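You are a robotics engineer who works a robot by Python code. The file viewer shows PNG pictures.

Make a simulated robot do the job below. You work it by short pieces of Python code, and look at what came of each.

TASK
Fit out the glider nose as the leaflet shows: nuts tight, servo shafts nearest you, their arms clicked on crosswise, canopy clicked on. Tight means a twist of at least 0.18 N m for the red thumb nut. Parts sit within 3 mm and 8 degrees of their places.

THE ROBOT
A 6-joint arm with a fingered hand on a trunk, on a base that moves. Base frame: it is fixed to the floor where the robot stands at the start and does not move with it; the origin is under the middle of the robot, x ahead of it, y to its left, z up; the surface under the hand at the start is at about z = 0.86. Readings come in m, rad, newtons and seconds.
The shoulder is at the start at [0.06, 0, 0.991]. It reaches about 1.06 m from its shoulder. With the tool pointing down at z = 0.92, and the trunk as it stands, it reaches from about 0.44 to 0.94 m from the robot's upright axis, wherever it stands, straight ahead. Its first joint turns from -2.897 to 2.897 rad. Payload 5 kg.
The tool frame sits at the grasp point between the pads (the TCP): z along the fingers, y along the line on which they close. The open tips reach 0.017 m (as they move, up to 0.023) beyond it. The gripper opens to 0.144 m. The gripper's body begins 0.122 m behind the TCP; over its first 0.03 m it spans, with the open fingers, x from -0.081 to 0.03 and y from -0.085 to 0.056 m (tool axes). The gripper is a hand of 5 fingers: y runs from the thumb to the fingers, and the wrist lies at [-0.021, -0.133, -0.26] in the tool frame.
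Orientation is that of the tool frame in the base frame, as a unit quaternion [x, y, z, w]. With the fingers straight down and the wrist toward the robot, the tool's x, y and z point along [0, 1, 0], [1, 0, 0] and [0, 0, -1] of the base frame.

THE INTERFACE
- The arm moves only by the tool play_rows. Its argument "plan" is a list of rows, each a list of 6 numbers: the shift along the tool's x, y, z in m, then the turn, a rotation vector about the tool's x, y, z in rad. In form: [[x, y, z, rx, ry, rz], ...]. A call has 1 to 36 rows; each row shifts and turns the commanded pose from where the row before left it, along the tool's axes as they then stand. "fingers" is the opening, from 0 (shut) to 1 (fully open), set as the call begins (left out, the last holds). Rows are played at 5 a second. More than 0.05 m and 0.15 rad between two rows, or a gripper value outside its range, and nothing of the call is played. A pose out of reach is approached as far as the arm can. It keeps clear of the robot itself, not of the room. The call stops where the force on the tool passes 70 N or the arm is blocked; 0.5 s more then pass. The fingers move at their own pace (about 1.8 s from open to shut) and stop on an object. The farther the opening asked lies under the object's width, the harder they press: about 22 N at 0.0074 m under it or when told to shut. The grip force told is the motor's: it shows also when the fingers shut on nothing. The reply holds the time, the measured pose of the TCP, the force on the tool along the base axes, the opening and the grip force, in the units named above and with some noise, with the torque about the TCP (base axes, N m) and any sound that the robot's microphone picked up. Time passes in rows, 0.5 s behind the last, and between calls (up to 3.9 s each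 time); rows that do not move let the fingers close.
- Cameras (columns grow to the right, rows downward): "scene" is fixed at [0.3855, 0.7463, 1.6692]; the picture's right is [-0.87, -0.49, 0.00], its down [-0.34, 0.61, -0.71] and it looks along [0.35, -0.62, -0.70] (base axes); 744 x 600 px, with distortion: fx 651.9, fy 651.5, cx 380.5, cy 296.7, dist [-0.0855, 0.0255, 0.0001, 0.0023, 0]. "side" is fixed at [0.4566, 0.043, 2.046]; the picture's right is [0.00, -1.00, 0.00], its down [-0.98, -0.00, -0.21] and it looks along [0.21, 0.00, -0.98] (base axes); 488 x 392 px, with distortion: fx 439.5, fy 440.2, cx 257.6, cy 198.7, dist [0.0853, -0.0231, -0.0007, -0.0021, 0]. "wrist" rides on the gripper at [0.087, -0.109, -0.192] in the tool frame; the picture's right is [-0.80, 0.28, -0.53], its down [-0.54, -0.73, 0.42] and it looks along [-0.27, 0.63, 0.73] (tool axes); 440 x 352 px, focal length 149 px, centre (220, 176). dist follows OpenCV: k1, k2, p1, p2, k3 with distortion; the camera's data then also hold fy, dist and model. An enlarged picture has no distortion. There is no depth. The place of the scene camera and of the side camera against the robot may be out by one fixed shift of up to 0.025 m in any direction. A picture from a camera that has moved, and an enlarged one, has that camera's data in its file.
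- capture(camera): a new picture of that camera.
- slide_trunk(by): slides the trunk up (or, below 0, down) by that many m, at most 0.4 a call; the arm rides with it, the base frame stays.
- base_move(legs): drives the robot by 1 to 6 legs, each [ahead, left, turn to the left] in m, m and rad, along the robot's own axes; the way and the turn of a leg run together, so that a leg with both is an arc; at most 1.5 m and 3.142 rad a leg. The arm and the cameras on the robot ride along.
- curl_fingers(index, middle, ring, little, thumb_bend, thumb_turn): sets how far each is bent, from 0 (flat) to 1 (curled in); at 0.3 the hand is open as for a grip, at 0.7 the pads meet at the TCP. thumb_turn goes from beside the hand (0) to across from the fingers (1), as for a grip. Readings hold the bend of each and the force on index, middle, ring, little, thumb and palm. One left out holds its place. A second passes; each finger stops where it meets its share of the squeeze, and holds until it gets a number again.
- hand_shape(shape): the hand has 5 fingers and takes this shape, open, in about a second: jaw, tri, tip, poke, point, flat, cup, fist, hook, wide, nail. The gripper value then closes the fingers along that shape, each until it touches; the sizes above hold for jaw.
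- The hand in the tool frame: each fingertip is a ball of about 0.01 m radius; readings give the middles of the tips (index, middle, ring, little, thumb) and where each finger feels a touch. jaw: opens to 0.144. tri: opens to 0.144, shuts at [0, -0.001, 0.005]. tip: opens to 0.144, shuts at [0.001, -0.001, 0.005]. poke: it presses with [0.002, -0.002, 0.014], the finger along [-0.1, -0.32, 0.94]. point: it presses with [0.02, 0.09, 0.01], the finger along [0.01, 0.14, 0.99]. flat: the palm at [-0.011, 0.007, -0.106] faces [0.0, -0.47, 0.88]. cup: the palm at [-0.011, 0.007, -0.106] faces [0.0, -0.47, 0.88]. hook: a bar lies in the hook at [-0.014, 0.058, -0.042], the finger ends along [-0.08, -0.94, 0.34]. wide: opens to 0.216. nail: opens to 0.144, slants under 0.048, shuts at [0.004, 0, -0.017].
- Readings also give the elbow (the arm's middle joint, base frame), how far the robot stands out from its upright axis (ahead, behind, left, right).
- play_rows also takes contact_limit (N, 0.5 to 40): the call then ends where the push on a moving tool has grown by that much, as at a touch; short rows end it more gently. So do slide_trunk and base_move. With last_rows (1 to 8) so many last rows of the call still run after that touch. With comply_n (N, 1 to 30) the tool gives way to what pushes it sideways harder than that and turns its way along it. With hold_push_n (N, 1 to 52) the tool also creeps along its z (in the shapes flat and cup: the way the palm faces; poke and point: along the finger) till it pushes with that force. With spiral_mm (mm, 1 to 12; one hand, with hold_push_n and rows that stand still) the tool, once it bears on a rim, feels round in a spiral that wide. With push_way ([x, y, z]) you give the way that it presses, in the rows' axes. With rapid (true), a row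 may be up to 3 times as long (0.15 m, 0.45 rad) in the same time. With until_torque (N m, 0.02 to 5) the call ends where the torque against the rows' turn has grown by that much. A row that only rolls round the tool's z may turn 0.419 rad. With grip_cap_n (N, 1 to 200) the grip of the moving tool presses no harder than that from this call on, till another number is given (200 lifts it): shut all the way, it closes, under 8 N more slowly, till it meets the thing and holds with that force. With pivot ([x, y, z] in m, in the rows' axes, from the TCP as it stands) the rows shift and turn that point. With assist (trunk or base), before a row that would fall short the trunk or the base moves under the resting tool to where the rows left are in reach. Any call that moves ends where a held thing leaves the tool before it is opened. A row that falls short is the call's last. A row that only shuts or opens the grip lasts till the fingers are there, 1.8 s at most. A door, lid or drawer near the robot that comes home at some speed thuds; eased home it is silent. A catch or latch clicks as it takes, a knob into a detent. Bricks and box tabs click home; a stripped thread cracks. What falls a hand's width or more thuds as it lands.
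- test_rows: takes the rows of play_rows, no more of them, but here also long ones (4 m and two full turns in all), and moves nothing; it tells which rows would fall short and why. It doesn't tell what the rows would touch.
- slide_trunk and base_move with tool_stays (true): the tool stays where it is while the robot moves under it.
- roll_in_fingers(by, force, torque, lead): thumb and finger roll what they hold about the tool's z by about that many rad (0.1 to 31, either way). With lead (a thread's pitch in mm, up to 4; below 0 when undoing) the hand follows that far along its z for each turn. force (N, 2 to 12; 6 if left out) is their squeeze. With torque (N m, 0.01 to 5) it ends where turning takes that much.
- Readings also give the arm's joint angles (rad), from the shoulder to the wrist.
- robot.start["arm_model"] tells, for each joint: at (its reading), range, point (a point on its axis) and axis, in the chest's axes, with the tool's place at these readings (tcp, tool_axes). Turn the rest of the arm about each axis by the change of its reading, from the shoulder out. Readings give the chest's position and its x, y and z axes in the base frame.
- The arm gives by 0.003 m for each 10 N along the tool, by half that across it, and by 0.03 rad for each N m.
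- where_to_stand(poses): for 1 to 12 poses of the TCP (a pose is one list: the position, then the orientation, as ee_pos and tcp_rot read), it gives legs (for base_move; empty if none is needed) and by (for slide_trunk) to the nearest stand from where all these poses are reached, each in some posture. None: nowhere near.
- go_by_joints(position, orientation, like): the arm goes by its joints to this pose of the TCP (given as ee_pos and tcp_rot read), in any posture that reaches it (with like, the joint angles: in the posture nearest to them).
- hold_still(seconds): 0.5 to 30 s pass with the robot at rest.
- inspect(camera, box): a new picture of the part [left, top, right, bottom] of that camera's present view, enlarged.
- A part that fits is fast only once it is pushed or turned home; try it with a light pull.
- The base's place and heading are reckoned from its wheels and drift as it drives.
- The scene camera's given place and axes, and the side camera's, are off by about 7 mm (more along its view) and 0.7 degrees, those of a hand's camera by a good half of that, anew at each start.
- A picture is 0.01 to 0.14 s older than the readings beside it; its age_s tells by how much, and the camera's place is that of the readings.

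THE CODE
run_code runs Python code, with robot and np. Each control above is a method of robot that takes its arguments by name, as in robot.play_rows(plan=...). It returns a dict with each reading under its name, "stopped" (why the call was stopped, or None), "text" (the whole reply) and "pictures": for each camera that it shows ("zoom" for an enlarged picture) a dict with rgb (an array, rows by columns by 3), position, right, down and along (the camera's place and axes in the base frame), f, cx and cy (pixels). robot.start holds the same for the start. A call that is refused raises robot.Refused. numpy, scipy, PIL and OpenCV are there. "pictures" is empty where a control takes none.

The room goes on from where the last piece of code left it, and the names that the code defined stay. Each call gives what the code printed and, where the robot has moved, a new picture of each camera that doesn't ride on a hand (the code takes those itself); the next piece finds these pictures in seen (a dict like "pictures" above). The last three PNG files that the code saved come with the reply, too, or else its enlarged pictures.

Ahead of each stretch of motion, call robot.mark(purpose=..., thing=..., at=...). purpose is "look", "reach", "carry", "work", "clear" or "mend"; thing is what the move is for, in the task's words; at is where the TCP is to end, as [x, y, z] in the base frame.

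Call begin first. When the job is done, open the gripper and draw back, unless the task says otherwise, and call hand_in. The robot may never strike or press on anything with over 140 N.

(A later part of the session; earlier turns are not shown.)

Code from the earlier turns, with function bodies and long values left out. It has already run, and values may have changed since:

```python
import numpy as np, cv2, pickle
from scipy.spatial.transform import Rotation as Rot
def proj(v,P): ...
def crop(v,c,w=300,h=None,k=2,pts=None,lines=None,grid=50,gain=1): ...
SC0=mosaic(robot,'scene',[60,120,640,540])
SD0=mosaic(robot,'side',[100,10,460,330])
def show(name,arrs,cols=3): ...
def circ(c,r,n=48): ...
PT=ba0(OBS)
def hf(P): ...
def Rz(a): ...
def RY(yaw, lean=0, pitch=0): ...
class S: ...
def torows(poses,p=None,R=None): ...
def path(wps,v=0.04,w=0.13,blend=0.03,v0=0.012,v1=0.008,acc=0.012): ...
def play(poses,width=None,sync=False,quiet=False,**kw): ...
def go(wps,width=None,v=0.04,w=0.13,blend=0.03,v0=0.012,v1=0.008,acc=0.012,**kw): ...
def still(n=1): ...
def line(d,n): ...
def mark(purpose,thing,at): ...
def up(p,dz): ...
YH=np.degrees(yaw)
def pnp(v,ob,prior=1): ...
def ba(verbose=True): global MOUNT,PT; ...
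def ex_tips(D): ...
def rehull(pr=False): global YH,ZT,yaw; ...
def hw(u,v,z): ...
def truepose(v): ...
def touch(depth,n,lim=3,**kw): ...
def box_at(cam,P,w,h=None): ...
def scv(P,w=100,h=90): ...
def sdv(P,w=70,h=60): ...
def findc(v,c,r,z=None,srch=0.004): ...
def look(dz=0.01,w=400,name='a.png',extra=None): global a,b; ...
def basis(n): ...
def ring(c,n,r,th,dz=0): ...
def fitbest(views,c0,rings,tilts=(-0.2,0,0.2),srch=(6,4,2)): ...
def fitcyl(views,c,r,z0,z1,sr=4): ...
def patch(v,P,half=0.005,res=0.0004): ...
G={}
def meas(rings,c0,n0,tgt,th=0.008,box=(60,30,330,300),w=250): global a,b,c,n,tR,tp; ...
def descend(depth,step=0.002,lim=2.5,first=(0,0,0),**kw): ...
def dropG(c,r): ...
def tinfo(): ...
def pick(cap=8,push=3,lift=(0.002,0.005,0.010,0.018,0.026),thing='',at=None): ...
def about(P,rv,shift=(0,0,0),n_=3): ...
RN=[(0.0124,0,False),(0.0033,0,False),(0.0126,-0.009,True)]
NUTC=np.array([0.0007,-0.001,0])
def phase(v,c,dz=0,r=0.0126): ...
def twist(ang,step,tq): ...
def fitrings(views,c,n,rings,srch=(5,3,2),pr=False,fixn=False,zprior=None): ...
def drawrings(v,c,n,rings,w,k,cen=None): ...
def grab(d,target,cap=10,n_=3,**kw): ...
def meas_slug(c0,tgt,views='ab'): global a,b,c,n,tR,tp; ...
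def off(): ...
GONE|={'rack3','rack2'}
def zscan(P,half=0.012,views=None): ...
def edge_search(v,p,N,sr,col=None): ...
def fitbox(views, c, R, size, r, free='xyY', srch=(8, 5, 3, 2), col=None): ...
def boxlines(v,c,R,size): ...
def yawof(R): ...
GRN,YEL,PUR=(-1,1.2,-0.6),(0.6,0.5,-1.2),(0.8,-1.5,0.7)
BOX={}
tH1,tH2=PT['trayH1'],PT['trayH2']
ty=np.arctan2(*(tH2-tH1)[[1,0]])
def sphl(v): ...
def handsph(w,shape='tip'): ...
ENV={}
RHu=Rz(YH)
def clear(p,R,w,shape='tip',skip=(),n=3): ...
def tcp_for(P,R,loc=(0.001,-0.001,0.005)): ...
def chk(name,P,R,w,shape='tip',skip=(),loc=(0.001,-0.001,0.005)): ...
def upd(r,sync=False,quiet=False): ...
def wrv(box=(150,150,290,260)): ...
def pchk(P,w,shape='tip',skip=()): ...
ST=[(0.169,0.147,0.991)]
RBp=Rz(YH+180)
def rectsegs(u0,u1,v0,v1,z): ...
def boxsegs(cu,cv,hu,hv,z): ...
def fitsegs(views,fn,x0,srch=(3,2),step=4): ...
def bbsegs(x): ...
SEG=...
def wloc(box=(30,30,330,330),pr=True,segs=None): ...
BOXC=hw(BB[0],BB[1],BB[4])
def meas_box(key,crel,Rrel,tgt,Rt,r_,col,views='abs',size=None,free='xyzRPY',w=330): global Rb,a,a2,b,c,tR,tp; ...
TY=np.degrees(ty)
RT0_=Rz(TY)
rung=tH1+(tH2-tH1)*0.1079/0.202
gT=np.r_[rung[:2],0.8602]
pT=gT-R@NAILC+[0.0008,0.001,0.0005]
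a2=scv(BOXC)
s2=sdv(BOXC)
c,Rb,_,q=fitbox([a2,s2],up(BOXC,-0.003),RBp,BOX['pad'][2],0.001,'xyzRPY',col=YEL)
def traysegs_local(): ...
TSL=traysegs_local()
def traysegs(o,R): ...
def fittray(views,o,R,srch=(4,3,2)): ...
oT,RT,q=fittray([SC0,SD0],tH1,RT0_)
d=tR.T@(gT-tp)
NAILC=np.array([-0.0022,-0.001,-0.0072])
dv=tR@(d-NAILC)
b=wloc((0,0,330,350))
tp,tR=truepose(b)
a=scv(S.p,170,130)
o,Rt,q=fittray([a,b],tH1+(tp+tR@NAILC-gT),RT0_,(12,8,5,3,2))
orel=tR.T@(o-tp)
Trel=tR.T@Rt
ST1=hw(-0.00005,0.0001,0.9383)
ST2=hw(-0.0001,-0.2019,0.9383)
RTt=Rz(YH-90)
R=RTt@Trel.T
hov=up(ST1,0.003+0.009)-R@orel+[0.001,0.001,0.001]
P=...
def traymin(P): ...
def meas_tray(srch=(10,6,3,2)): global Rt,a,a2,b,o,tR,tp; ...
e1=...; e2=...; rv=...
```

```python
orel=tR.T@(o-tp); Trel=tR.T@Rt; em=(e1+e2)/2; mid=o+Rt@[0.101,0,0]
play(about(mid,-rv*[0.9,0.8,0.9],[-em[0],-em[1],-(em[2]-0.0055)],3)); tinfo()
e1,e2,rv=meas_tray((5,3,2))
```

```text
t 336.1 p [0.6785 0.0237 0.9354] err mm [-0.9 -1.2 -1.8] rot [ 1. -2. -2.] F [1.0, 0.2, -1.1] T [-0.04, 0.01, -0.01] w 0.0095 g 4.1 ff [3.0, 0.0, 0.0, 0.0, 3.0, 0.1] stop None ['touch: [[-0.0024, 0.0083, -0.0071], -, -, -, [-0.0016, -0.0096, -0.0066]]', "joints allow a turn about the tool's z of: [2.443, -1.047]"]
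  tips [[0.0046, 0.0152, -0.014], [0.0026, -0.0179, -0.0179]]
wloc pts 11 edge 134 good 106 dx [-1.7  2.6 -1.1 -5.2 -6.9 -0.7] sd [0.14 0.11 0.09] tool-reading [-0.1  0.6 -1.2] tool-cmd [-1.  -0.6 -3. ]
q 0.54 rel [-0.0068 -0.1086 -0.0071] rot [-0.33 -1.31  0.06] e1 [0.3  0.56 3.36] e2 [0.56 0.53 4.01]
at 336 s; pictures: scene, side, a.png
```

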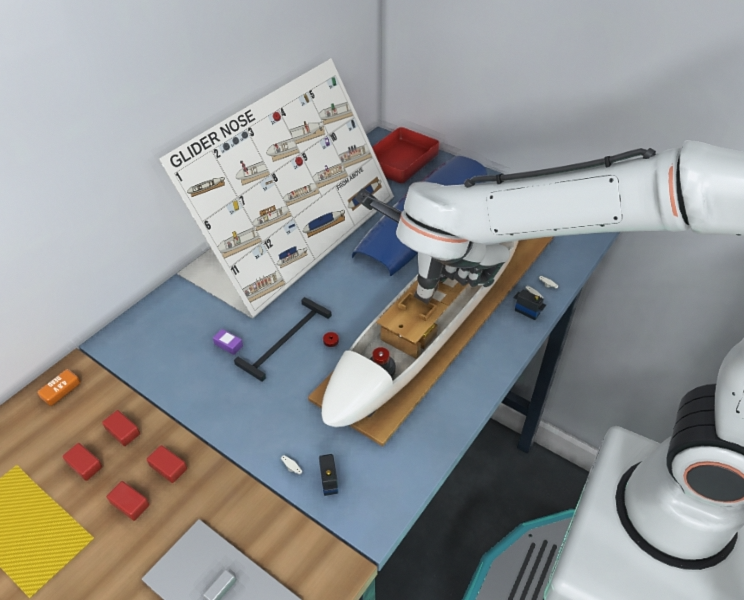

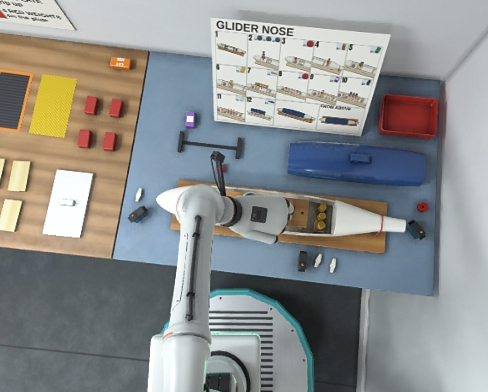

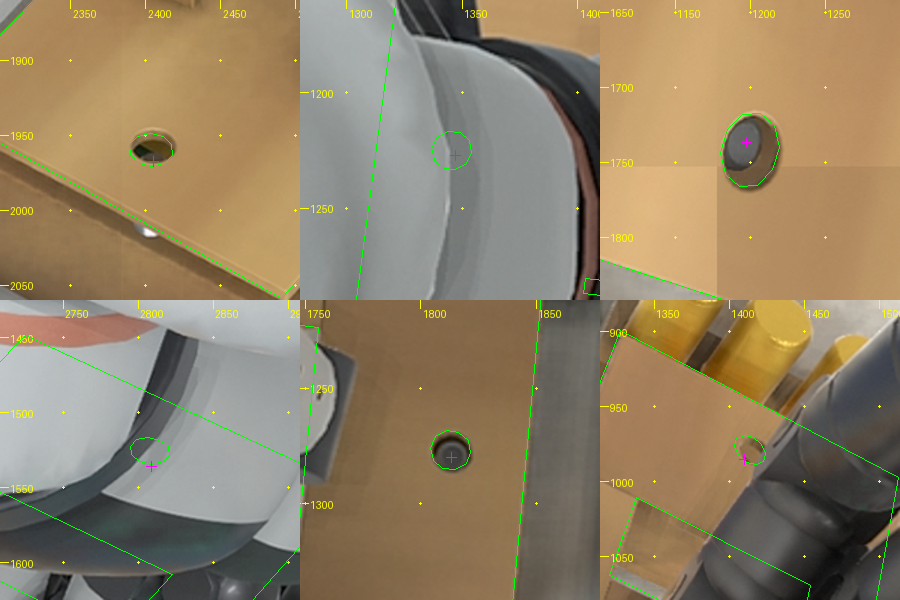

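```python
orel=tR.T@(o-tp); Trel=tR.T@Rt
descend(0.0055,step=0.0014,first=(-0.0004,-0.0003,0),lim=3)
e1,e2,rv=meas_tray((5,3,2))
if max(e1[2],e2[2])<0.0005 and not S.r['stopped']:
    orel=tR.T@(o-tp); Trel=tR.T@Rt
    descend(0.0128+(e1[2]+e2[2])/2+0.0005,step=0.0025,lim=3); tinfo(); e1,e2,rv=meas_tray((5,3,2))
```

```text
t 337.2 p [0.678  0.0237 0.9314] err mm [-1.  -0.9 -0.3] rot [ 3. -4. -2.] F [-0.1, -0.3, -0.1] T [-0.04, 0.01, 0.03] w 0.0094 g 3.7 ff [3.8, 0.0, 0.0, 0.0, 2.7, 0.0] stop None ['touch: [[-0.0018, 0.0084, -0.0066], -, -, -, [-0.002, -0.0094, -0.0074]]', "joints allow a turn about the tool's z of: [2.443, -1.047]"]
wloc pts 10 edge 120 good 95 dx [-3.   1.8  0.3  3.1 -9.2 -2.3] sd [0.15 0.11 0.1 ] tool-reading [ 0.   1.  -2.4] tool-cmd [-1.   0.1 -2.7]
q 0.48 rel [-0.0065 -0.1085 -0.0077] rot [ 0.41 -2.76 -0.17] e1 [ 0.28  0.58 -0.17] e2 [-0.2   0.65 -2.67]
t 338.6 p [0.6793 0.0243 0.9197] err mm [ 0.3 -0.3 -0.1] rot [ 3. -4. -2.] F [-0.5, 0.0, 0.2] T [-0.03, 0.0, 0.01] w 0.0093 g 3.8 ff [3.2, 0.1, 0.0, 0.1, 3.1, 0.0] stop None ['touch: [[-0.0023, 0.0082, -0.0071], -, -, -, [-0.003, -0.0094, -0.0071]]', "joints allow a turn about the tool's z of: [2.443, -1.047]"]
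  tips [[0.0046, 0.0152, -0.014], [0.0039, -0.0174, -0.0187]]
wloc pts 10 edge 151 good 78 dx [ 0.3  0.2  2.4  0.5 -1.  -2.2] sd [0.13 0.1  0.09] tool-reading [ 0.4  0.1 -0.8] tool-cmd [ 0.7 -0.2 -0.9]
q 0.52 rel [-0.0078 -0.1085 -0.0064] rot [ 0.04 -0.67  0.2 ] e1 [  0.97   0.61 -11.97] e2 [  1.74   0.53 -12.35]
at 339 s; pictures: scene, side, a.png
```

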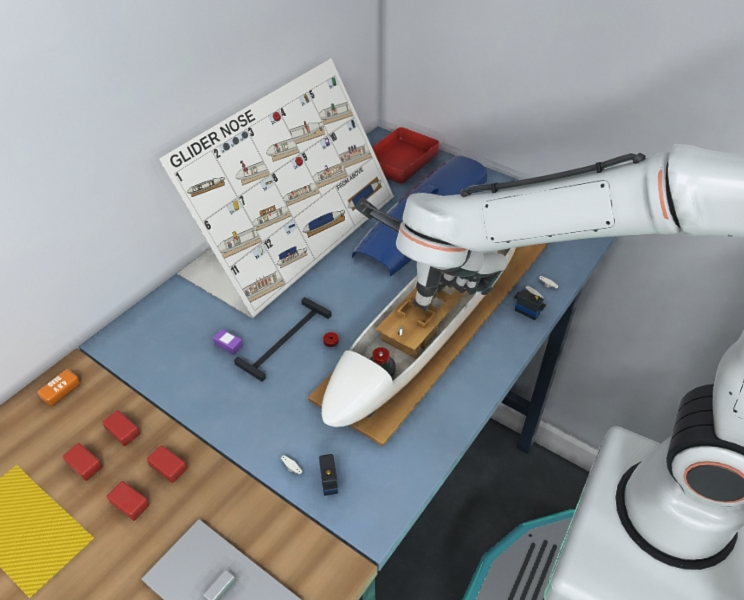

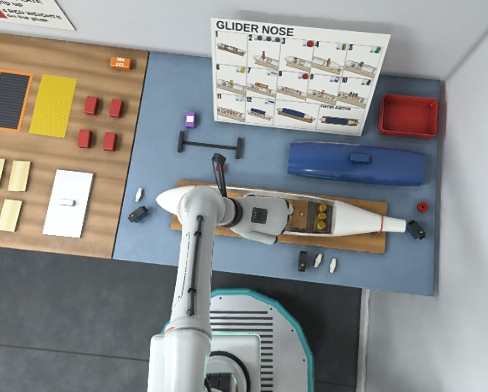

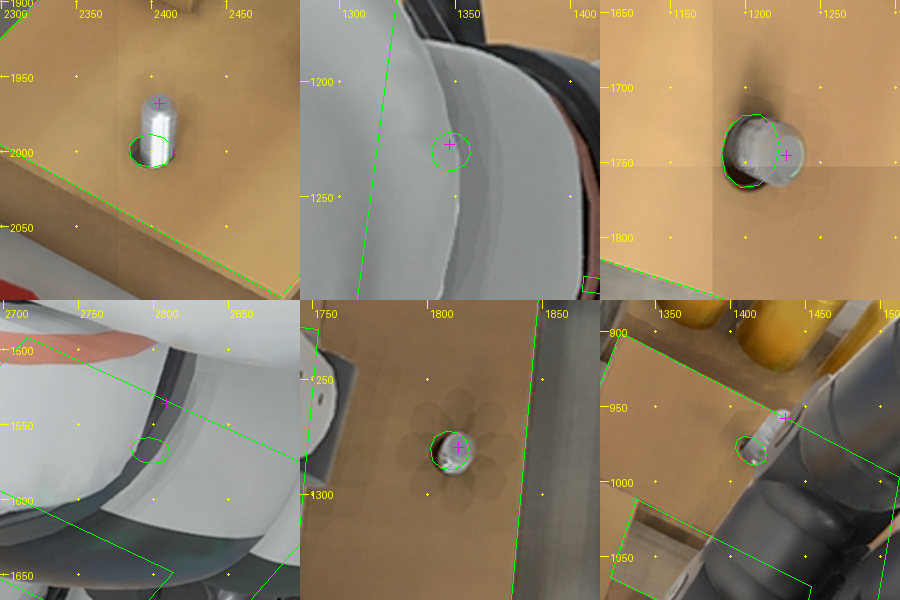

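```python
play(line([-0.0012,-0.0005,-0.0012],2),contact_limit=3)
OFF=off()
mark('clear','servo tray',up(S.cp,0.07))
play([(S.cp.copy(),S.cR),(up(S.cp,0.001),S.cR),(up(S.cp,0.004),S.cR)],width=0.016,grip_cap_n=200,quiet=True)
R=RY(YH); gB=PT['nutB'].copy(); gB[2]=0.8775; gB=gB-R@NUTC+[0.0005,0.001,0]
mark('reach','red thumb nut',gB)
go([(up(S.cp,0.05),),(np.array([0.75,0.10,1.0]),RY(-40,3))],v=0.035,w=0.14,blend=0.03,v0=0.008,v1=0.015,acc=0.01,quiet=True)
upd(robot.hand_shape(shape='tip'),quiet=True)
ENV['hull']=(hw(0,-0.1,0.897),RHu,np.array([0.106,0.37,0.058]))
P=path([(up(gB,0.10),R),(up(gB,0.017),)],v=0.022,w=0.1,blend=0.025,v0=0.008,v1=0.005,acc=0.006)
print(clear(gB,R,0.034))
if pchk(P,0.034):
    play(P,width=0.034); tinfo()
    b=wloc(); tp,tR=truepose(b); d=tR.T@(PT['nutB']-tp); print(d)
    cm=hw(0,-0.1,0.925); a=scv(cm,170,170); a2=sdv(cm,120,60)
    oT,RT,q=fittray([a,a2],up(ST1,-0.0132),RTt,(4,3,2)); print(hf(oT)*1000,hf(oT+RT@[0.202,0,0])*1000,np.degrees(Rot.from_matrix(RT@RTt.T).as_rotvec()),q)
    show('a.png',[crop(b,proj(b,S.p),500,k=1,gain=1.3),crop(a,proj(a,cm),800,k=0.625,gain=1.3,lines=[proj(a,s) for s in traysegs(oT,RT)])],2)
```

```text
t 339.3 p [0.6775 0.0236 0.9186] err mm [-0.3 -0.5 -0. ] rot [ 3. -6. -2.] F [-0.1, 0.5, 0.9] T [-0.02, -0.02, 0.04] w 0.0094 g 4.0 ff [3.6, 0.1, 0.1, 0.0, 3.7, 0.1] stop None ['touch: [[-0.0026, 0.008, -0.0077], -, -, -, [-0.0022, -0.0092, -0.0072]]', "joints allow a turn about the tool's z of: [2.443, -1.047]"]
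[(-7, 'hull', 19), (26, 'nose', 22), (32, 'strutR', 0)]
rows 13 clear ((1, 'hull', 17), 12) every row is in reach
t 348.7 p [0.8042 0.152  0.8919] err mm [ 0.2 -0.8 -2.6] rot [ 0.  0. -1.] F [0.2, 0.8, -0.1] T [0.01, -0.02, -0.02] w 0.0351 g 0.1 ff [0.1, 0.1, 0.1, 0.1, 0.0, 0.0] stop None ["joints allow a turn about the tool's z of: [0.0, 0.0]"]
  tips [[0.0006, 0.0275, 0.0052], [-0.0005, -0.0289, 0.0038]]
wloc pts 9 edge 70 good 49 dx [ 0.4  0.4  1.2  0.9  0.5 -1.1] sd [0.16 0.23 0.1 ] tool-reading [-0.1  0.6 -0.4] tool-cmd [ 0.  -0.1 -3. ]
[-0.0003 -0.0015  0.0211]
[ -0.3698  -0.7011 925.2448] [  -0.8206 -202.7005  925.296 ] [-0.1637 -1.3568 -0.1277] 0.6296296296296297
at 349 s; pictures: scene, side, a.png
```

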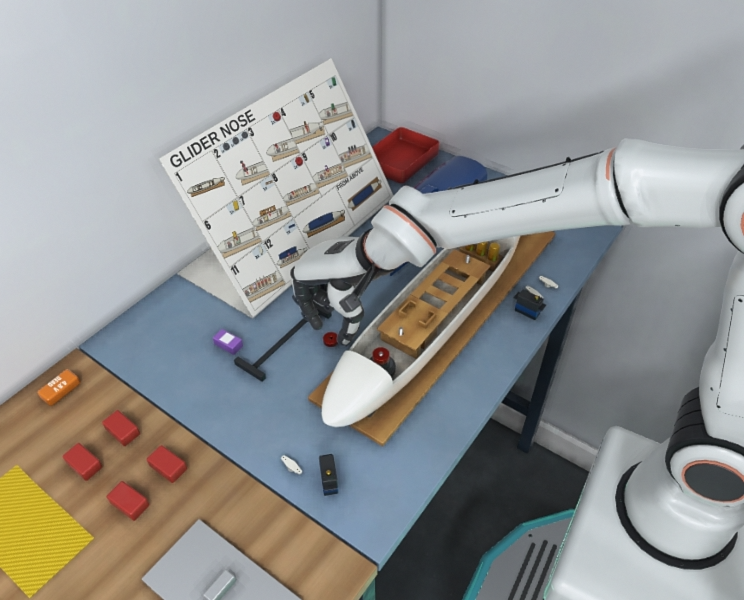

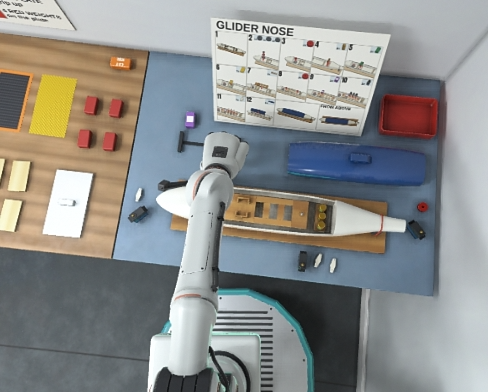

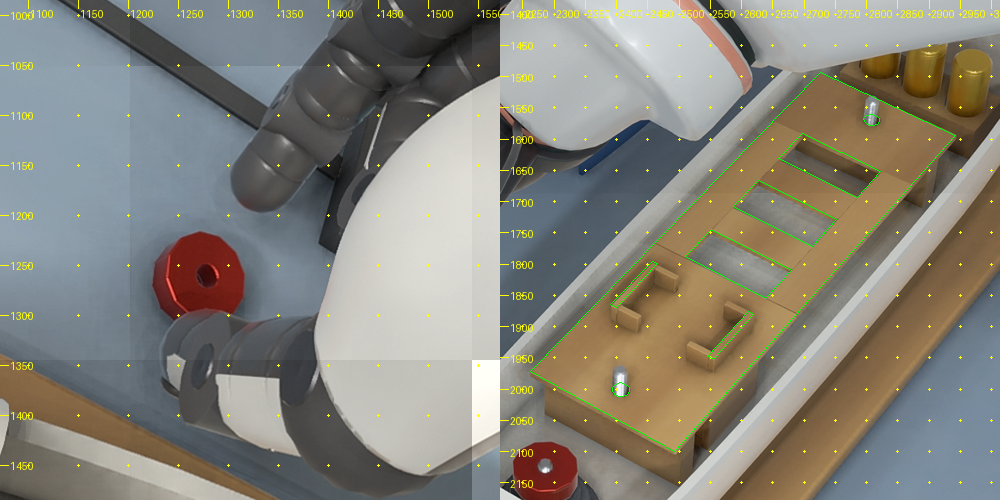

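```python
ENV['hull']=(hw(0,-0.1,0.895),RHu,np.array([0.104,0.37,0.055]))
OFF=off()
for y in (-20,-30,-40): 
    R=RY(YH+y); print(y,clear(np.r_[PT['nutB'][:2],0.8775]-R@NUTC,R,0.034))
R=RY(YH-32); gB=np.r_[PT['nutB'][:2],0.8775]-R@NUTC+OFF
GONE|={'nutB'}; dropG(PT['nutB'],0.02)
go([(up(gB,0.007),R)],v=0.01,w=0.14,v0=0.006,v1=0.006,acc=0.005,quiet=True)
descend(0.011,step=0.0022,lim=3)
pick(cap=8,push=2,thing='red thumb nut',at=up(ST1,0.015))
b=wrv(); tp,tR=truepose(b)
c,n,q=fitrings([b],tp+tR@[0.0005,-0.001,0.007],[0,0,1.],RN,(10,6,3,2),zprior=tp[2]-0.007); ct=tR.T@(c-tp); nt=tR.T@n; print(ct,nt,q)
show('a.png',[drawrings(b,c,n,RN,200,2)],1)
```

```text
-20 [(0, 'hull', 19), (12, 'nose', 22), (21, 'strutR', 1)]
-30 [(4, 'hull', 19), (10, 'nose', 22), (17, 'strutR', 1)]
-40 [(9, 'hull', 19), (13, 'nose', 22), (14, 'strutR', 2)]
t 351.9 p [0.8014 0.151  0.8782] err mm [0. 0. 0.] rot [0. 0. 0.] F [0.1, 0.0, -0.3] T [0.0, 0.0, -0.03] w 0.0349 g 0.1 ff [0.1, 0.1, 0.1, 0.0, 0.1, 0.0] stop stopped in row 5: the force on the tool changed by as much as was asked; the commanded pose now lies on the row's line, as far along as the tool got ["joints allow a turn about the tool's z of: [3.142, -0.349]", "stopped in row 5: the force on the tool changed by as much as was asked; the commanded pose now lies on the row's line, as far along as the tool got"]
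t 353.6 p [0.8012 0.151  0.878 ] err mm [-1.7 -0.5 -0.2] rot [2. 1. 3.] F [-0.2, -0.1, 1.6] T [0.02, -0.03, -0.04] w 0.0223 g 7.7 ff [7.0, 0.1, 0.0, 0.0, 7.3, 0.1] stop None ['mean force: [-0.6, -0.48, 1.91]', 'touch: [[-0.0006, 0.0145, 0.0054], -, -, -, [0.002, -0.014, 0.0076]]', "joints allow a turn about the tool's z of: [3.142, -0.349]"]
  tips [[0.0013, 0.0208, 0.0058], [0.0002, -0.0199, 0.0041]]
t 355.2 p [0.8024 0.1506 0.9022] err mm [-0.5 -0.9 -1.3] rot [2. 1. 3.] F [1.0, 0.0, -0.4] T [0.01, -0.02, 0.01] w 0.0223 g 8.1 ff [6.1, 0.1, 0.0, 0.1, 5.8, 0.1] stop None ['touch: [[-0.0006, 0.0128, 0.0049], -, -, -, [0.0026, -0.0112, 0.0062]]', "joints allow a turn about the tool's z of: [3.316, -0.349]"]
  tips [[0.0013, 0.0208, 0.0058], [0.0002, -0.0199, 0.0041]]
[0.0005 0.0013 0.007 ] [ 0.0184 -0.0194 -0.9996] 0.7916666666666666
at 355 s; pictures: scene, side, a.png
```

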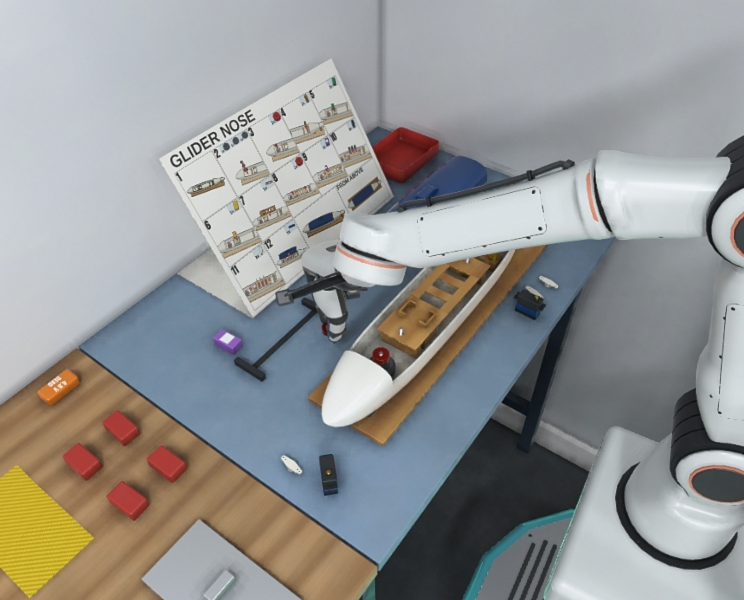

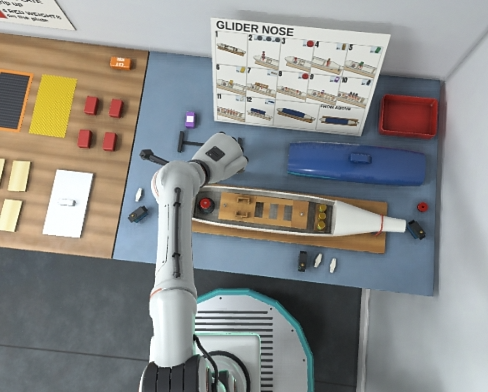

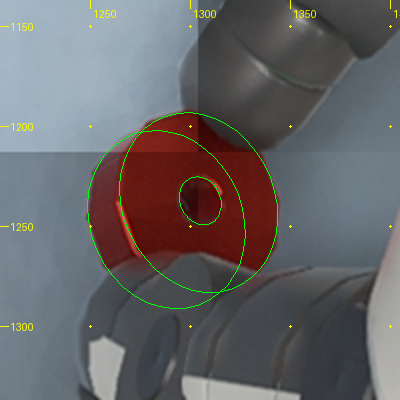

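```python
SEG=[s for s in SEG if hf(s[0])[0]>0.1]+traysegs(oT,RT)
RH=RY(YH); bot=ct+[0,0,0.012]; OFF=np.array([0.0005,0.0006,0.001])
hov=up(ST1,0.004)-RH@bot+OFF
go([(up(S.cp,0.085),),(up(hov,0.035),RH),(hov,)],v=0.025,w=0.1,blend=0.025,v0=0.008,v1=0.004,acc=0.006)
err=meas(RN,hov+RH@ct-OFF,np.array([0,0,1.]),ST1,th=0.012,w=200,box=(30,30,330,330))
```

```text
t 358.4 p [0.6853 0.1315 0.9602] err mm [ 0.3 -1.  -2.1] rot [-1. -1. -1.] F [-0.2, -0.3, 0.3] T [-0.01, 0.01, 0.01] w 0.0244 g 8.0 ff [6.1, 0.0, 0.1, 0.1, 5.8, 0.0] stop None ['touch: [[0.0005, 0.013, 0.0049], -, -, -, [0.0022, -0.011, 0.0054]]', "joints allow a turn about the tool's z of: [0.0, 0.0]"]
wloc pts 28 edge 251 good 169 dx [0.1 0.4 1.  2.7 2.3 1.6] sd [0.07 0.11 0.06] tool-reading [-0.7  0.5  0.4] tool-cmd [-0.5 -0.5 -1.7]
c [0.687  0.1321 0.952 ] n [ 0.0007 -0.0104  0.9999] q 0.69 tool [0.0003 0.0024 0.0086] err mm [ 1.08 -0.07  1.71]
at 358 s; pictures: scene, side, a.png
```

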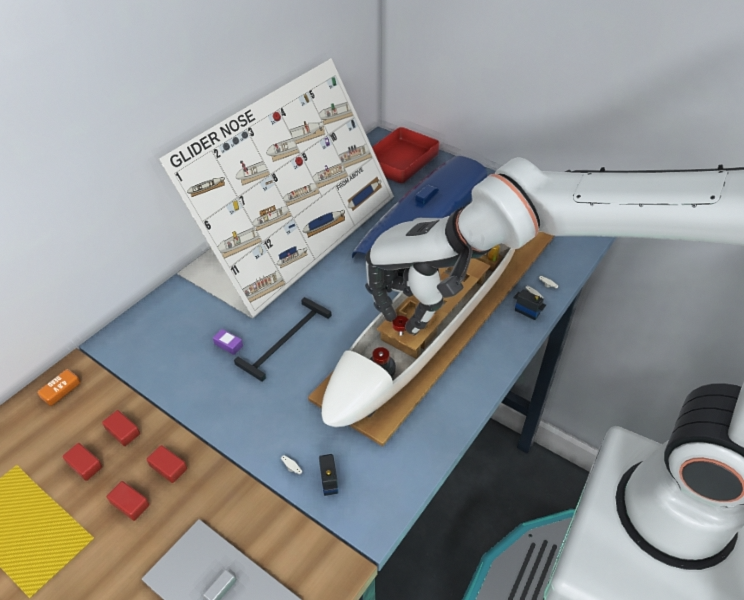

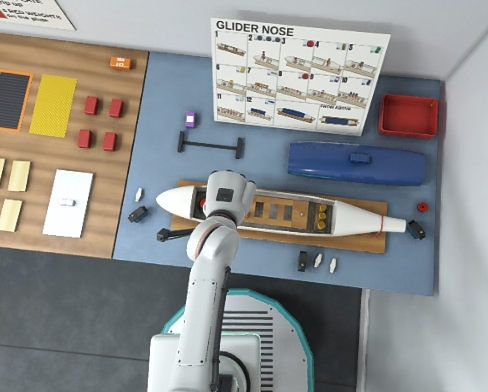

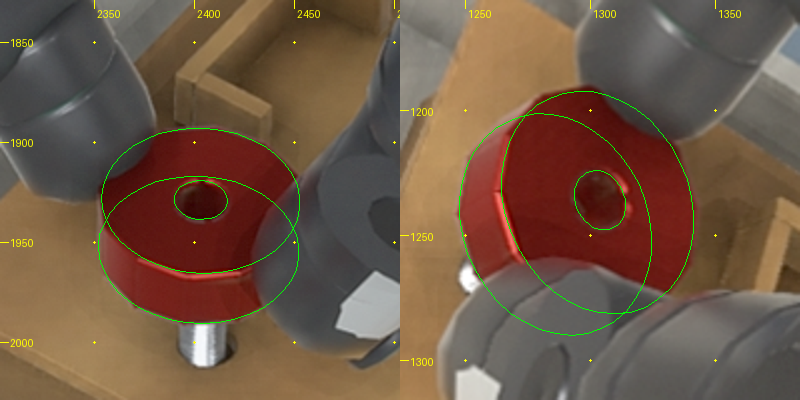

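```python
descend(0.0135,step=0.0015,first=(-0.0008,-0.0001,0),lim=3); tinfo()
err=meas(RN,np.r_[ST1[:2],S.p[2]-0.0072],np.array([0,0,1.]),ST1,th=0.012,w=200,box=(30,30,330,330))
```

```text
t 360.7 p [0.6836 0.1312 0.9489] err mm [-0.6 -1.2  0.1] rot [-2. -4. -2.] F [2.0, -2.1, 0.3] T [-0.01, -0.04, -0.01] w 0.0238 g 7.6 ff [7.2, 0.0, 0.1, 0.0, 5.1, 0.1] stop None ['touch: [[0.0001, 0.0144, 0.0057], -, -, -, [0.0009, -0.0097, 0.0052]]', "joints allow a turn about the tool's z of: [0.0, 0.0]"]
  tips [[0.0013, 0.0208, 0.0058], [0.0004, -0.0191, 0.0028]]
wloc pts 27 edge 259 good 175 dx [ 0.9 -0.2  0.8  2.1  0.8 -1.3] sd [0.07 0.11 0.06] tool-reading [ 0.7  0.4 -1. ] tool-cmd [ 0.1 -0.9 -0.9]
c [0.6868 0.1307 0.9396] n [ 0.0148 -0.0007  0.9999] q 0.65 tool [-0.0006  0.0025  0.0083] err mm [  0.69  -1.56 -10.72]
at 361 s; pictures: scene, side, a.png
```

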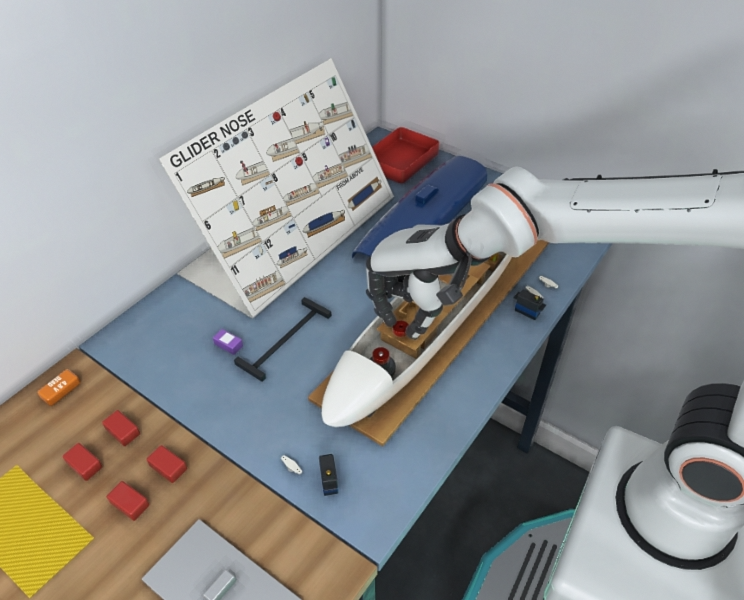

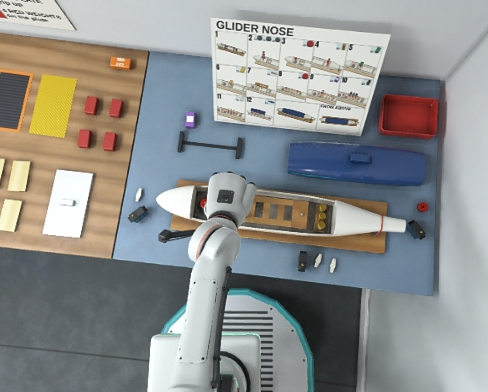

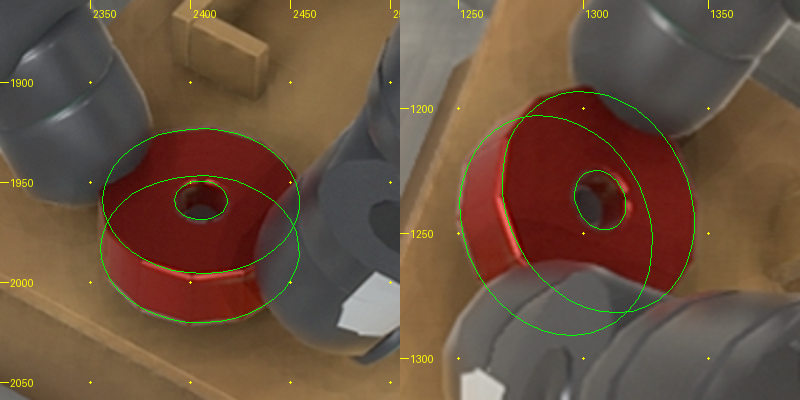

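```python
def tray_level(views):
    global oT,RT,SEG
    o0=up(ST1,-0.0130); fn=lambda x:traysegs(o0+[x[0],x[1],0],Rz(YH-90+np.degrees(x[2]*10)))
    x,q=fitsegs(views,fn,np.zeros(3),(4,3,2),step=6); oT=o0+[x[0],x[1],0]; RT=Rz(YH-90+np.degrees(x[2]*10))
    SEG=[s for s in SEG if hf(s[0])[0]>0.1]+traysegs(oT,RT); print('tray',hf(oT)*1000,hf(oT+RT@[0.202,0,0])*1000,q)
cm=hw(0,-0.1,0.925); tray_level([scv(cm,170,170),sdv(cm,120,60)])
b=wloc(); tp,tR=truepose(b)
q=S.cp+(np.r_[ST1[:2],0.9445]-tR@NUTC-tp); q[2]=S.cp[2]+0.9445-max(tp[2],S.p[2]-0.0005); print(q-S.cp)
mark('work','red thumb nut',q)
play(still(1)+[(S.cp+(q-S.cp)*0.5,S.cR),(q,S.cR)],width=0.029,grip_cap_n=200); tinfo()
r=robot.roll_in_fingers(by=18.5,lead=0.1,torque=0.08,force=7); upd(r); tinfo()
err=meas(RN,np.r_[ST1[:2],0.9378],np.array([0,0,1.]),ST1,th=0.012,w=200,box=(30,30,330,330))
```

```text
tray [ -0.0619  -0.7382 925.3   ] [  -1.3717 -202.734   925.3   ] 0.4634146341463415
wloc pts 27 edge 261 good 181 dx [ 0.8 -0.4  0.9  2.6  0.7 -1.1] sd [0.08 0.1  0.07] tool-reading [ 0.6  0.2 -1. ] tool-cmd [-0.  -1.  -0.9]
[ 0.0026  0.0001 -0.0039]
t 362.2 p [0.6861 0.1327 0.9448] err mm [-0.7  0.2 -0.1] rot [-3. -8. -2.] F [-0.3, 0.1, 2.7] T [0.02, 0.0, -0.02] w 0.0289 g 0.2 ff [2.0, 0.1, 0.0, 0.0, 0.4, 0.0] stop None ['touch: [[0.0055, 0.0263, 0.0187], -, -, -, [0.0011, -0.0179, 0.0069]]', "joints allow a turn about the tool's z of: [0.0, 0.0]"]
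  tips [[0.001, 0.0247, 0.0068], [0.0, -0.0232, 0.0041]]
t 369.1 p [0.6862 0.1314 0.9443] err mm [-0.6 -1.1 -0.6] rot [-2. -4. -2.] F [0.4, -0.3, 0.9] T [0.0, -0.01, 0.01] w 0.0314 g 0.0 ff [0.9, 0.0, 0.1, 0.0, 0.1, 0.0] stop the twist at the wrist rose to the torque asked for ['mean force: [1.58, -0.58, 2.7]', 'touch: [[0.0042, 0.0241, 0.0177], -, -, -, -]', 'fingers rolled: 1.414', 'strokes: 2', 'stopped: the twist at the wrist rose to the torque asked for']
  tips [[0.0013, 0.0219, 0.0055], [0.0007, -0.027, 0.0034]]
wloc pts 27 edge 274 good 196 dx [ 0.2 -0.8  2.5  1.3  1.6 -0.9] sd [0.06 0.09 0.05] tool-reading [ 0.3  0.  -0.1] tool-cmd [-0.4 -1.1 -0.7]
c [0.6872 0.1299 0.9383] n [0.0204 0.0101 0.9997] q 0.52 tool [-0.0014  0.0009  0.006 ] err mm [  1.09  -2.5  -12.02]
at 369 s; pictures: scene, side, a.png
```

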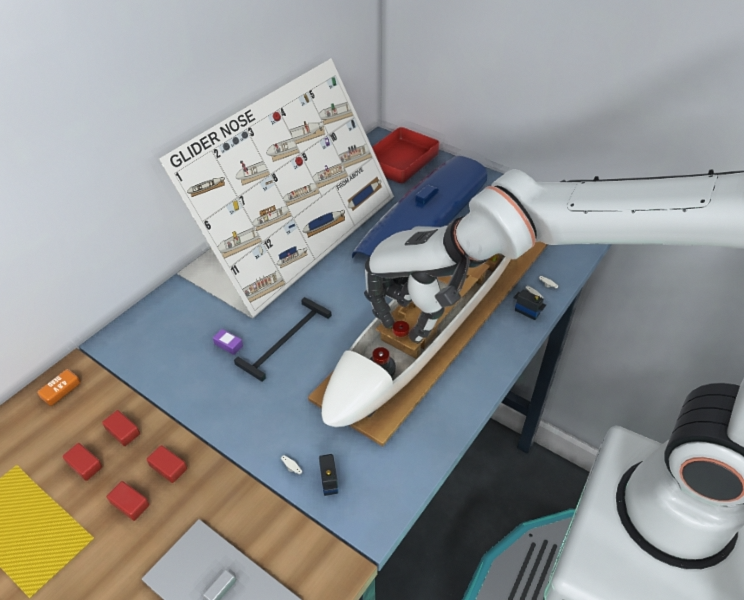

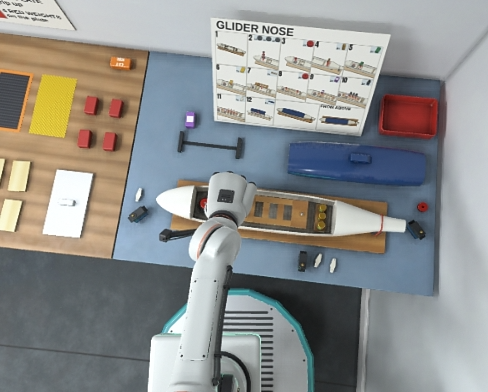

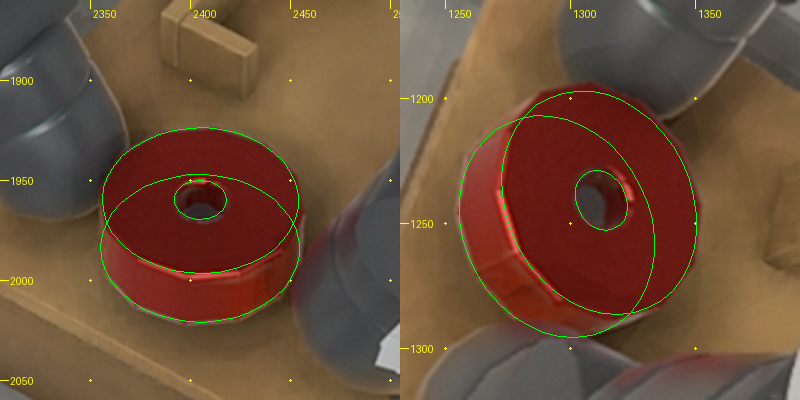

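```python
import inspect as _ins
np.set_printoptions(precision=4,suppress=True,linewidth=200)
print(PT); print(G); 
for k,v in ENV.items(): print(k,v[0],np.degrees(np.arctan2(v[1][1,0],v[1][0,0])).round(1),v[2])
print(BOX); print(ST); print(RN); print(len(SEG)); print(S.r['text'])
```

```text
{'discL': array([0.5845, 0.2831, 0.8664]), 'discM': array([0.5861, 0.3583, 0.8665]), 'discS': array([0.8556, 0.3364, 0.8665]), 'nutA': array([0.5754, 0.139 , 0.8704]), 'nutB': array([0.8026, 0.1526, 0.8705]), 'nutC': array([ 0.6966, -0.4011,  0.8706]), 'trayH1': array([0.9118, 0.3449, 0.8611]), 'trayH2': array([1.1126, 0.3228, 0.8611]), 'servoM': array([ 0.5358, -0.0702,  0.902 ]), 'servoL': array([0.6627, 0.3762, 0.9023]), 'servoR': array([ 0.623 , -0.3803,  0.9018]), 'slugA': array([0.5771, 0.1948, 0.9031]), 'slugB': array([ 0.5153, -0.2301,  0.9033]), 'slugC': array([ 0.528 , -0.2879,  0.9031]), 'rack1': array([ 0.6815, -0.1218,  0.9106]), 'rack2': array([ 0.6586, -0.1193,  0.9106]), 'rack3': array([ 0.6358, -0.1168,  0.9106]), 'arm3a': array([ 0.5524, -0.1584,  0.8675]), 'arm3d': array([ 0.5215, -0.1503,  0.8675]), 'arm1a': array([0.7422, 0.3722, 0.8674]), 'arm1b': array([0.7384, 0.3731, 0.8674]), 'arm1c': array([0.7149, 0.3783, 0.8674]), 'arm1d': array([0.711 , 0.3792, 0.8674]), 'arm2a': array([ 0.5646, -0.1217,  0.8675]), 'arm2b': array([ 0.5609, -0.1202,  0.8676]), 'arm2c': array([ 0.5389, -0.1108,  0.8673]), 'arm2d': array([ 0.5352, -0.1093,  0.8675]), 'arm3b': array([ 0.5485, -0.1574,  0.8675]), 'arm3c': array([ 0.5254, -0.1514,  0.8675]), 'L_0': array([0.9792, 0.0691, 0.9411]), 'L_1': array([ 0.9971, -0.1754,  1.0178]), 'L_2': array([ 1.0049, -0.0898,  1.015 ]), 'L_3': array([ 1.0151, -0.0099,  1.0176]), 'L_4': array([1.0236, 0.0707, 1.0172]), 'L_5': array([ 0.9532, -0.1737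,  0.9419]), 'L_6': array([ 0.9545, -0.1361,  0.9372]), 'L_7': array([1.0395, 0.0314, 1.052 ]), 'L_8': array([0.9927, 0.039 , 0.9701]), 'L_9': array([ 0.9403, -0.1015,  0.9063]), 'L_10': array([0.9689, 0.023 , 0.9319]), 'L_11': array([0.9595, 0.0692, 0.907 ]), 'L_12': array([ 0.9755, -0.1971,  0.9847]), 'L_13': array([0.978 , 0.1081, 0.932 ]), 'L_14': array([ 0.9972, -0.1376,  1.0107]), 'L_15': array([1.0528, 0.097 , 1.0626]), 'L_16': array([ 0.9505, -0.0068,  0.9061]), 'L_17': array([0.952 , 0.112 , 0.8865]), 'L_18': array([1.006 , 0.1143, 0.9788]), 'L_19': array([ 0.9794, -0.1251,  0.9779])}
{'G_2': array([0.7382, 0.373 , 0.8672]), 'G_3': array([0.715 , 0.3785, 0.8672]), 'G_6': array([0.9532, 0.2328, 0.8764]), 'G_7': array([0.9385, 0.2499, 0.8762]), 'G_8': array([0.9375, 0.2337, 0.8764]), 'G_9': array([ 0.5486, -0.1573,  0.8674]), 'G_10': array([0.9537, 0.2491, 0.8762]), 'G_12': array([ 0.5644, -0.1216,  0.8676]), 'G_18': array([ 0.5194, -0.0762,  0.8866]), 'G_27': array([ 0.5376, -0.1588,  0.8672]), 'G_29': array([ 0.5726, -0.067 ,  0.8848]), 'G_31': array([0.9651, 0.231 , 0.876 ]), 'G_32': array([ 0.7941, -0.0357,  0.8584]), 'G_33': array([0.7255, 0.3695, 0.867 ]), 'G_35': array([ 0.5475, -0.1212,  0.8674]), 'G_42': array([0.7284, 0.3819, 0.8664])}
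leaflet [ 0.9962 -0.0439  0.9902] -95.8 [0.4213 0.3    0.006 ]
wall [ 0.5695 -0.9385  1.    ] -6.2 [4. 1. 3.]
backwall [1.6324 0.0293 1.    ] -6.2 [1 4 3]
rec [0.9455 0.2413 0.8674] -2.7 [0.0438 0.0239 0.0177]
strutR [0.8636 0.1011 0.864 ] -6.2 [0.06  0.011 0.012]
strutL [0.8814 0.2665 0.864 ] -6.2 [0.06  0.011 0.012]
boom [ 0.6395 -0.2953  0.922 ] -6.2 [0.034 0.07  0.034]
canopy [ 0.8151 -0.2247  0.88  ] -6.2 [0.105 0.37  0.042]
hull [0.6751 0.0328 0.895 ] -6.2 [0.104 0.37  0.055]
nose [0.6984 0.2465 0.915 ] -6.2 [0.085 0.06  0.07 ]
tail [ 0.6513 -0.1859  0.92  ] -6.2 [0.085 0.075 0.07 ]
{'batt': (array([0.8904, 0.0607, 0.8675]), array([[ 0.4383, -0.8988,  0.    ],
       [ 0.8988,  0.4383,  0.    ],
       [ 0.    ,  0.    ,  1.    ]]), array([0.0571, 0.029 , 0.0167]), 0.9832402234636871), 'pad': (array([1.0357, 0.2526, 0.8635]), array([[ 0.2383, -0.9712,  0.    ],
       [ 0.9712,  0.2383,  0.    ],
       [ 0.    ,  0.    ,  1.    ]]), array([0.0577, 0.0297, 0.0096]), 1), 'rec': (array([0.9455, 0.2413, 0.8674]), array([[ 0.9989,  0.0473,  0.    ],
       [-0.0473,  0.9989,  0.    ],
       [ 0.    ,  0.    ,  1.    ]]), array([0.0438, 0.0239, 0.0177]), 1.0)}
[(0.169, 0.147, 0.991)]
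[(0.0124, 0, False), (0.0033, 0, False), (0.0126, -0.009, True)]
52
t: 369.1
ee_pos: [0.6847, 0.1319, 0.9443]
tcp_rot: [0.745, 0.667, 0.001, 0.002]
ft_force: [0.4, -0.3, 0.9]
mean force: [1.58, -0.58, 2.7]
ft_torque: [0.0, -0.01, 0.01]
grip_width: 0.0314
gripper_force: 0.0
shape: tip
bend: [0.63, 0.95, 0.97, 0.98, 0.6, 1.0]
finger forces: [0.9, 0.0, 0.1, 0.0, 0.1, 0.0]
fingertips: [[0.0013, 0.0219, 0.0055], [-0.0119, -0.0041, -0.0711], [-0.0349, -0.0095, -0.0833], [-0.0508, -0.01, -0.0916], [0.0007, -0.027, 0.0034]]
touch: [[0.0042, 0.0241, 0.0177], -, -, -, -]
joint angles: [0.07, -0.298, 0.0, 2.302, -0.199, 0.564, -0.063]
elbow: [0.1597, 0.1537, 1.3391]
trunk travel left (down, up): [-0.4, 0.19]
robot x, y, heading: [0.1655, 0.151, 0.003]
stands out: [0.58, 0.319, 0.319, 0.319]
chest position: [0.1678, 0.1472, 0.9912]
chest axes: [[1.0, 0.0017, -0.0003], [-0.0017, 1.0, -0.0004], [0.0003, 0.0004, 1.0]]
fingers rolled: 1.414
strokes: 2
stopped: the twist at the wrist rose to the torque asked for
at 369 s; pictures: none, as the robot has not moved
```

```python
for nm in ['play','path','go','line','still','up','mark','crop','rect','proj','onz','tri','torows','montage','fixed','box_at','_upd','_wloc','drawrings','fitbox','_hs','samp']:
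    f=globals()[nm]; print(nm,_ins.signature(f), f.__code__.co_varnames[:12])
b=wloc(); tp,tR=truepose(b); print(tp,S.cp,S.p, ST1, ST2)
c=up(ST1,0.003); a=scv(c)
show('a.png',[crop(a,proj(a,c),360,k=600/360,gain=1.3),crop(b,proj(b,c),300,k=2,gain=1.3)],2)
```

```text
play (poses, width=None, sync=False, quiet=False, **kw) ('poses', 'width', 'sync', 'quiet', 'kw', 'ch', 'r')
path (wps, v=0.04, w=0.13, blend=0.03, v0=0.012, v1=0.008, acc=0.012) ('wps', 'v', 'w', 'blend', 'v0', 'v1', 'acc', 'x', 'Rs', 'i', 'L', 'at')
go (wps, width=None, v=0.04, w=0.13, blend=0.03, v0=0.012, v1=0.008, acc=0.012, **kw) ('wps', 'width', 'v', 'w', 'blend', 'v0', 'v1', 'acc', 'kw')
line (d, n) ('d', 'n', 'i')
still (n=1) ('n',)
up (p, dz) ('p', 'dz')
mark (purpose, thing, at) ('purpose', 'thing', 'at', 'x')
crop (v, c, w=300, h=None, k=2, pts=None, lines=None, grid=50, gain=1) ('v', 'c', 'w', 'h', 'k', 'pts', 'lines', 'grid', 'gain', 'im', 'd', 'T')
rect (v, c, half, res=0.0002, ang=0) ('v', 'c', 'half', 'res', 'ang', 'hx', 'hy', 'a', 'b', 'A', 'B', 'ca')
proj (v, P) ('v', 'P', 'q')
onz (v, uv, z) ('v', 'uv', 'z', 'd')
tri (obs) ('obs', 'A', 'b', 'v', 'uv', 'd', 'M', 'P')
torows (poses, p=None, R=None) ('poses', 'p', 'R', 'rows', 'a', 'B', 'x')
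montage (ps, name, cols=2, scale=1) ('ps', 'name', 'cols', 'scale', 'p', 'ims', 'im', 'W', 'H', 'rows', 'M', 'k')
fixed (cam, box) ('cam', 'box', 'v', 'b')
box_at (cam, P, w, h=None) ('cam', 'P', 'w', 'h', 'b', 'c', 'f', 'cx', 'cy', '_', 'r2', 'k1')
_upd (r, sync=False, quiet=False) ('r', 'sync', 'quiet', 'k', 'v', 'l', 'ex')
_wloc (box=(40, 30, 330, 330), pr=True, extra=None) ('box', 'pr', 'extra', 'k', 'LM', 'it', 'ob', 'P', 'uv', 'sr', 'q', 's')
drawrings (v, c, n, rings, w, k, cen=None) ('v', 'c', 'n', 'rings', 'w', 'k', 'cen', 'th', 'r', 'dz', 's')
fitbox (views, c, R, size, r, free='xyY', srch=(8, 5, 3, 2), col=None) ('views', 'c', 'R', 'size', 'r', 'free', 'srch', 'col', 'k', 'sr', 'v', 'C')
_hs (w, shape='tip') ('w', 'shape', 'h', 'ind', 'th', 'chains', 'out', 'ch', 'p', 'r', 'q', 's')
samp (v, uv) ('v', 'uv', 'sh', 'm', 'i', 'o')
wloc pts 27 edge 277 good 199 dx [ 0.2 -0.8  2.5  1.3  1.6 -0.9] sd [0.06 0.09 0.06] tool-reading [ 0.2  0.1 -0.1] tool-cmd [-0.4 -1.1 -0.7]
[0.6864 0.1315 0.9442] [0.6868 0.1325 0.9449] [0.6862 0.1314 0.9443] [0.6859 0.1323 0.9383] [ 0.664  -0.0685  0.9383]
at 369 s; pictures: a.png
```

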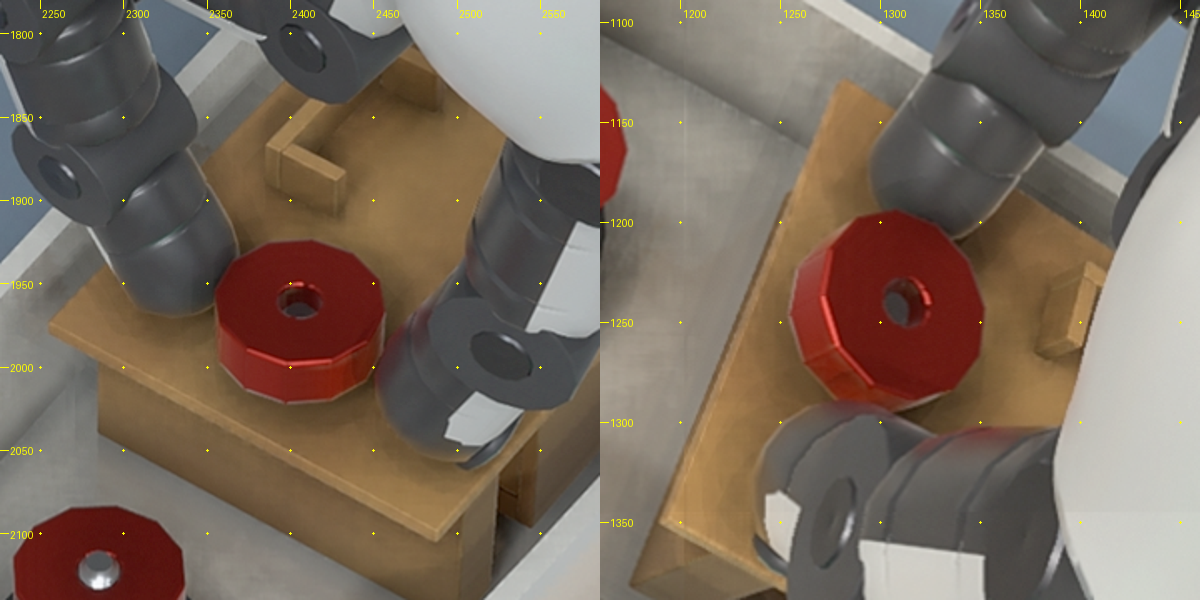

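```python
mark('work','red thumb nut on the front tray stud',up(S.p,0.001))
r=play([(S.cp+[0,0,0.0014],S.cR)]); tinfo()
r=robot.roll_in_fingers(by=18.5,lead=0.1,torque=0.09,force=7); upd(r); print(r['text'])
b=wloc(); tp,tR=truepose(b); c=up(ST1,0.001); a=scv(c)
show('a.png',[crop(a,proj(a,c),360,k=600/360,gain=1.3),crop(b,proj(b,c),300,k=2,gain=1.3)],2)
```

```text
t 369.8 p [0.6845 0.1319 0.9444] err mm [-2.3 -0.6 -1.9] rot [-3. -5. -2.] F [0.5, 0.4, 1.0] T [0.01, -0.01, -0.03] w 0.0274 g 0.1 ff [0.0, 0.0, 0.0, 0.0, 0.1, 0.0] stop None ["joints allow a turn about the tool's z of: [0.0, 0.0]"]
  tips [[0.0003, 0.0236, 0.0065], [-0.0004, -0.0257, 0.0043]]
t 413.9 p [0.6845 0.1318 0.9446] err mm [-2.3 -0.7 -1.7] rot [-3. -5. -2.] F [-0.6, 0.2, -0.5] T [0.04, 0.02, -0.03] w 0.0279 g 0.1 ff [0.0, 0.1, 0.0, 0.0, 0.1, 0.0] stop the twist at the wrist rose to the torque asked for ['mean force: [-0.32, -0.34, -0.02]', 'fingers rolled: 16.895', 'strokes: 21', 'stopped: the twist at the wrist rose to the torque asked for']
t: 413.9
ee_pos: [0.683, 0.1323, 0.9446]
tcp_rot: [0.745, 0.667, 0.001, 0.003]
ft_force: [-0.6, 0.2, -0.5]
mean force: [-0.32, -0.34, -0.02]
ft_torque: [0.04, 0.02, -0.03]
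grip_width: 0.0279
gripper_force: 0.1
shape: tip
bend: [0.61, 0.95, 0.97, 0.98, 0.62, 1.0]
finger forces: [0.0, 0.1, 0.0, 0.0, 0.1, 0.0]
fingertips: [[0.0001, 0.025, 0.0057], [-0.0122, -0.0051, -0.0716], [-0.0347, -0.0081, -0.0843], [-0.0518, -0.0098, -0.0918], [0.0014, -0.0262, 0.0036]]
joint angles: [0.068, -0.302, 0.0, 2.302, -0.202, 0.569, -0.063]
elbow: [0.1593, 0.1504, 1.3428]
trunk travel left (down, up): [-0.4, 0.19]
robot x, y, heading: [0.1655, 0.1515, 0.003]
stands out: [0.58, 0.319, 0.319, 0.319]
chest position: [0.1679, 0.1476, 0.9911]
chest axes: [[1.0, 0.0025, -0.0003], [-0.0025, 1.0, -0.0004], [0.0003, 0.0004, 1.0]]
fingers rolled: 16.895
strokes: 21
stopped: the twist at the wrist rose to the torque asked for
wloc pts 27 edge 281 good 190 dx [-0.6  1.6  1.2  1.1  3.  -0.7] sd [0.06 0.09 0.06] tool-reading [1.8 1.  0.7] tool-cmd [-0.6  0.3 -1. ]
at 415 s; pictures: scene, side, a.png
```

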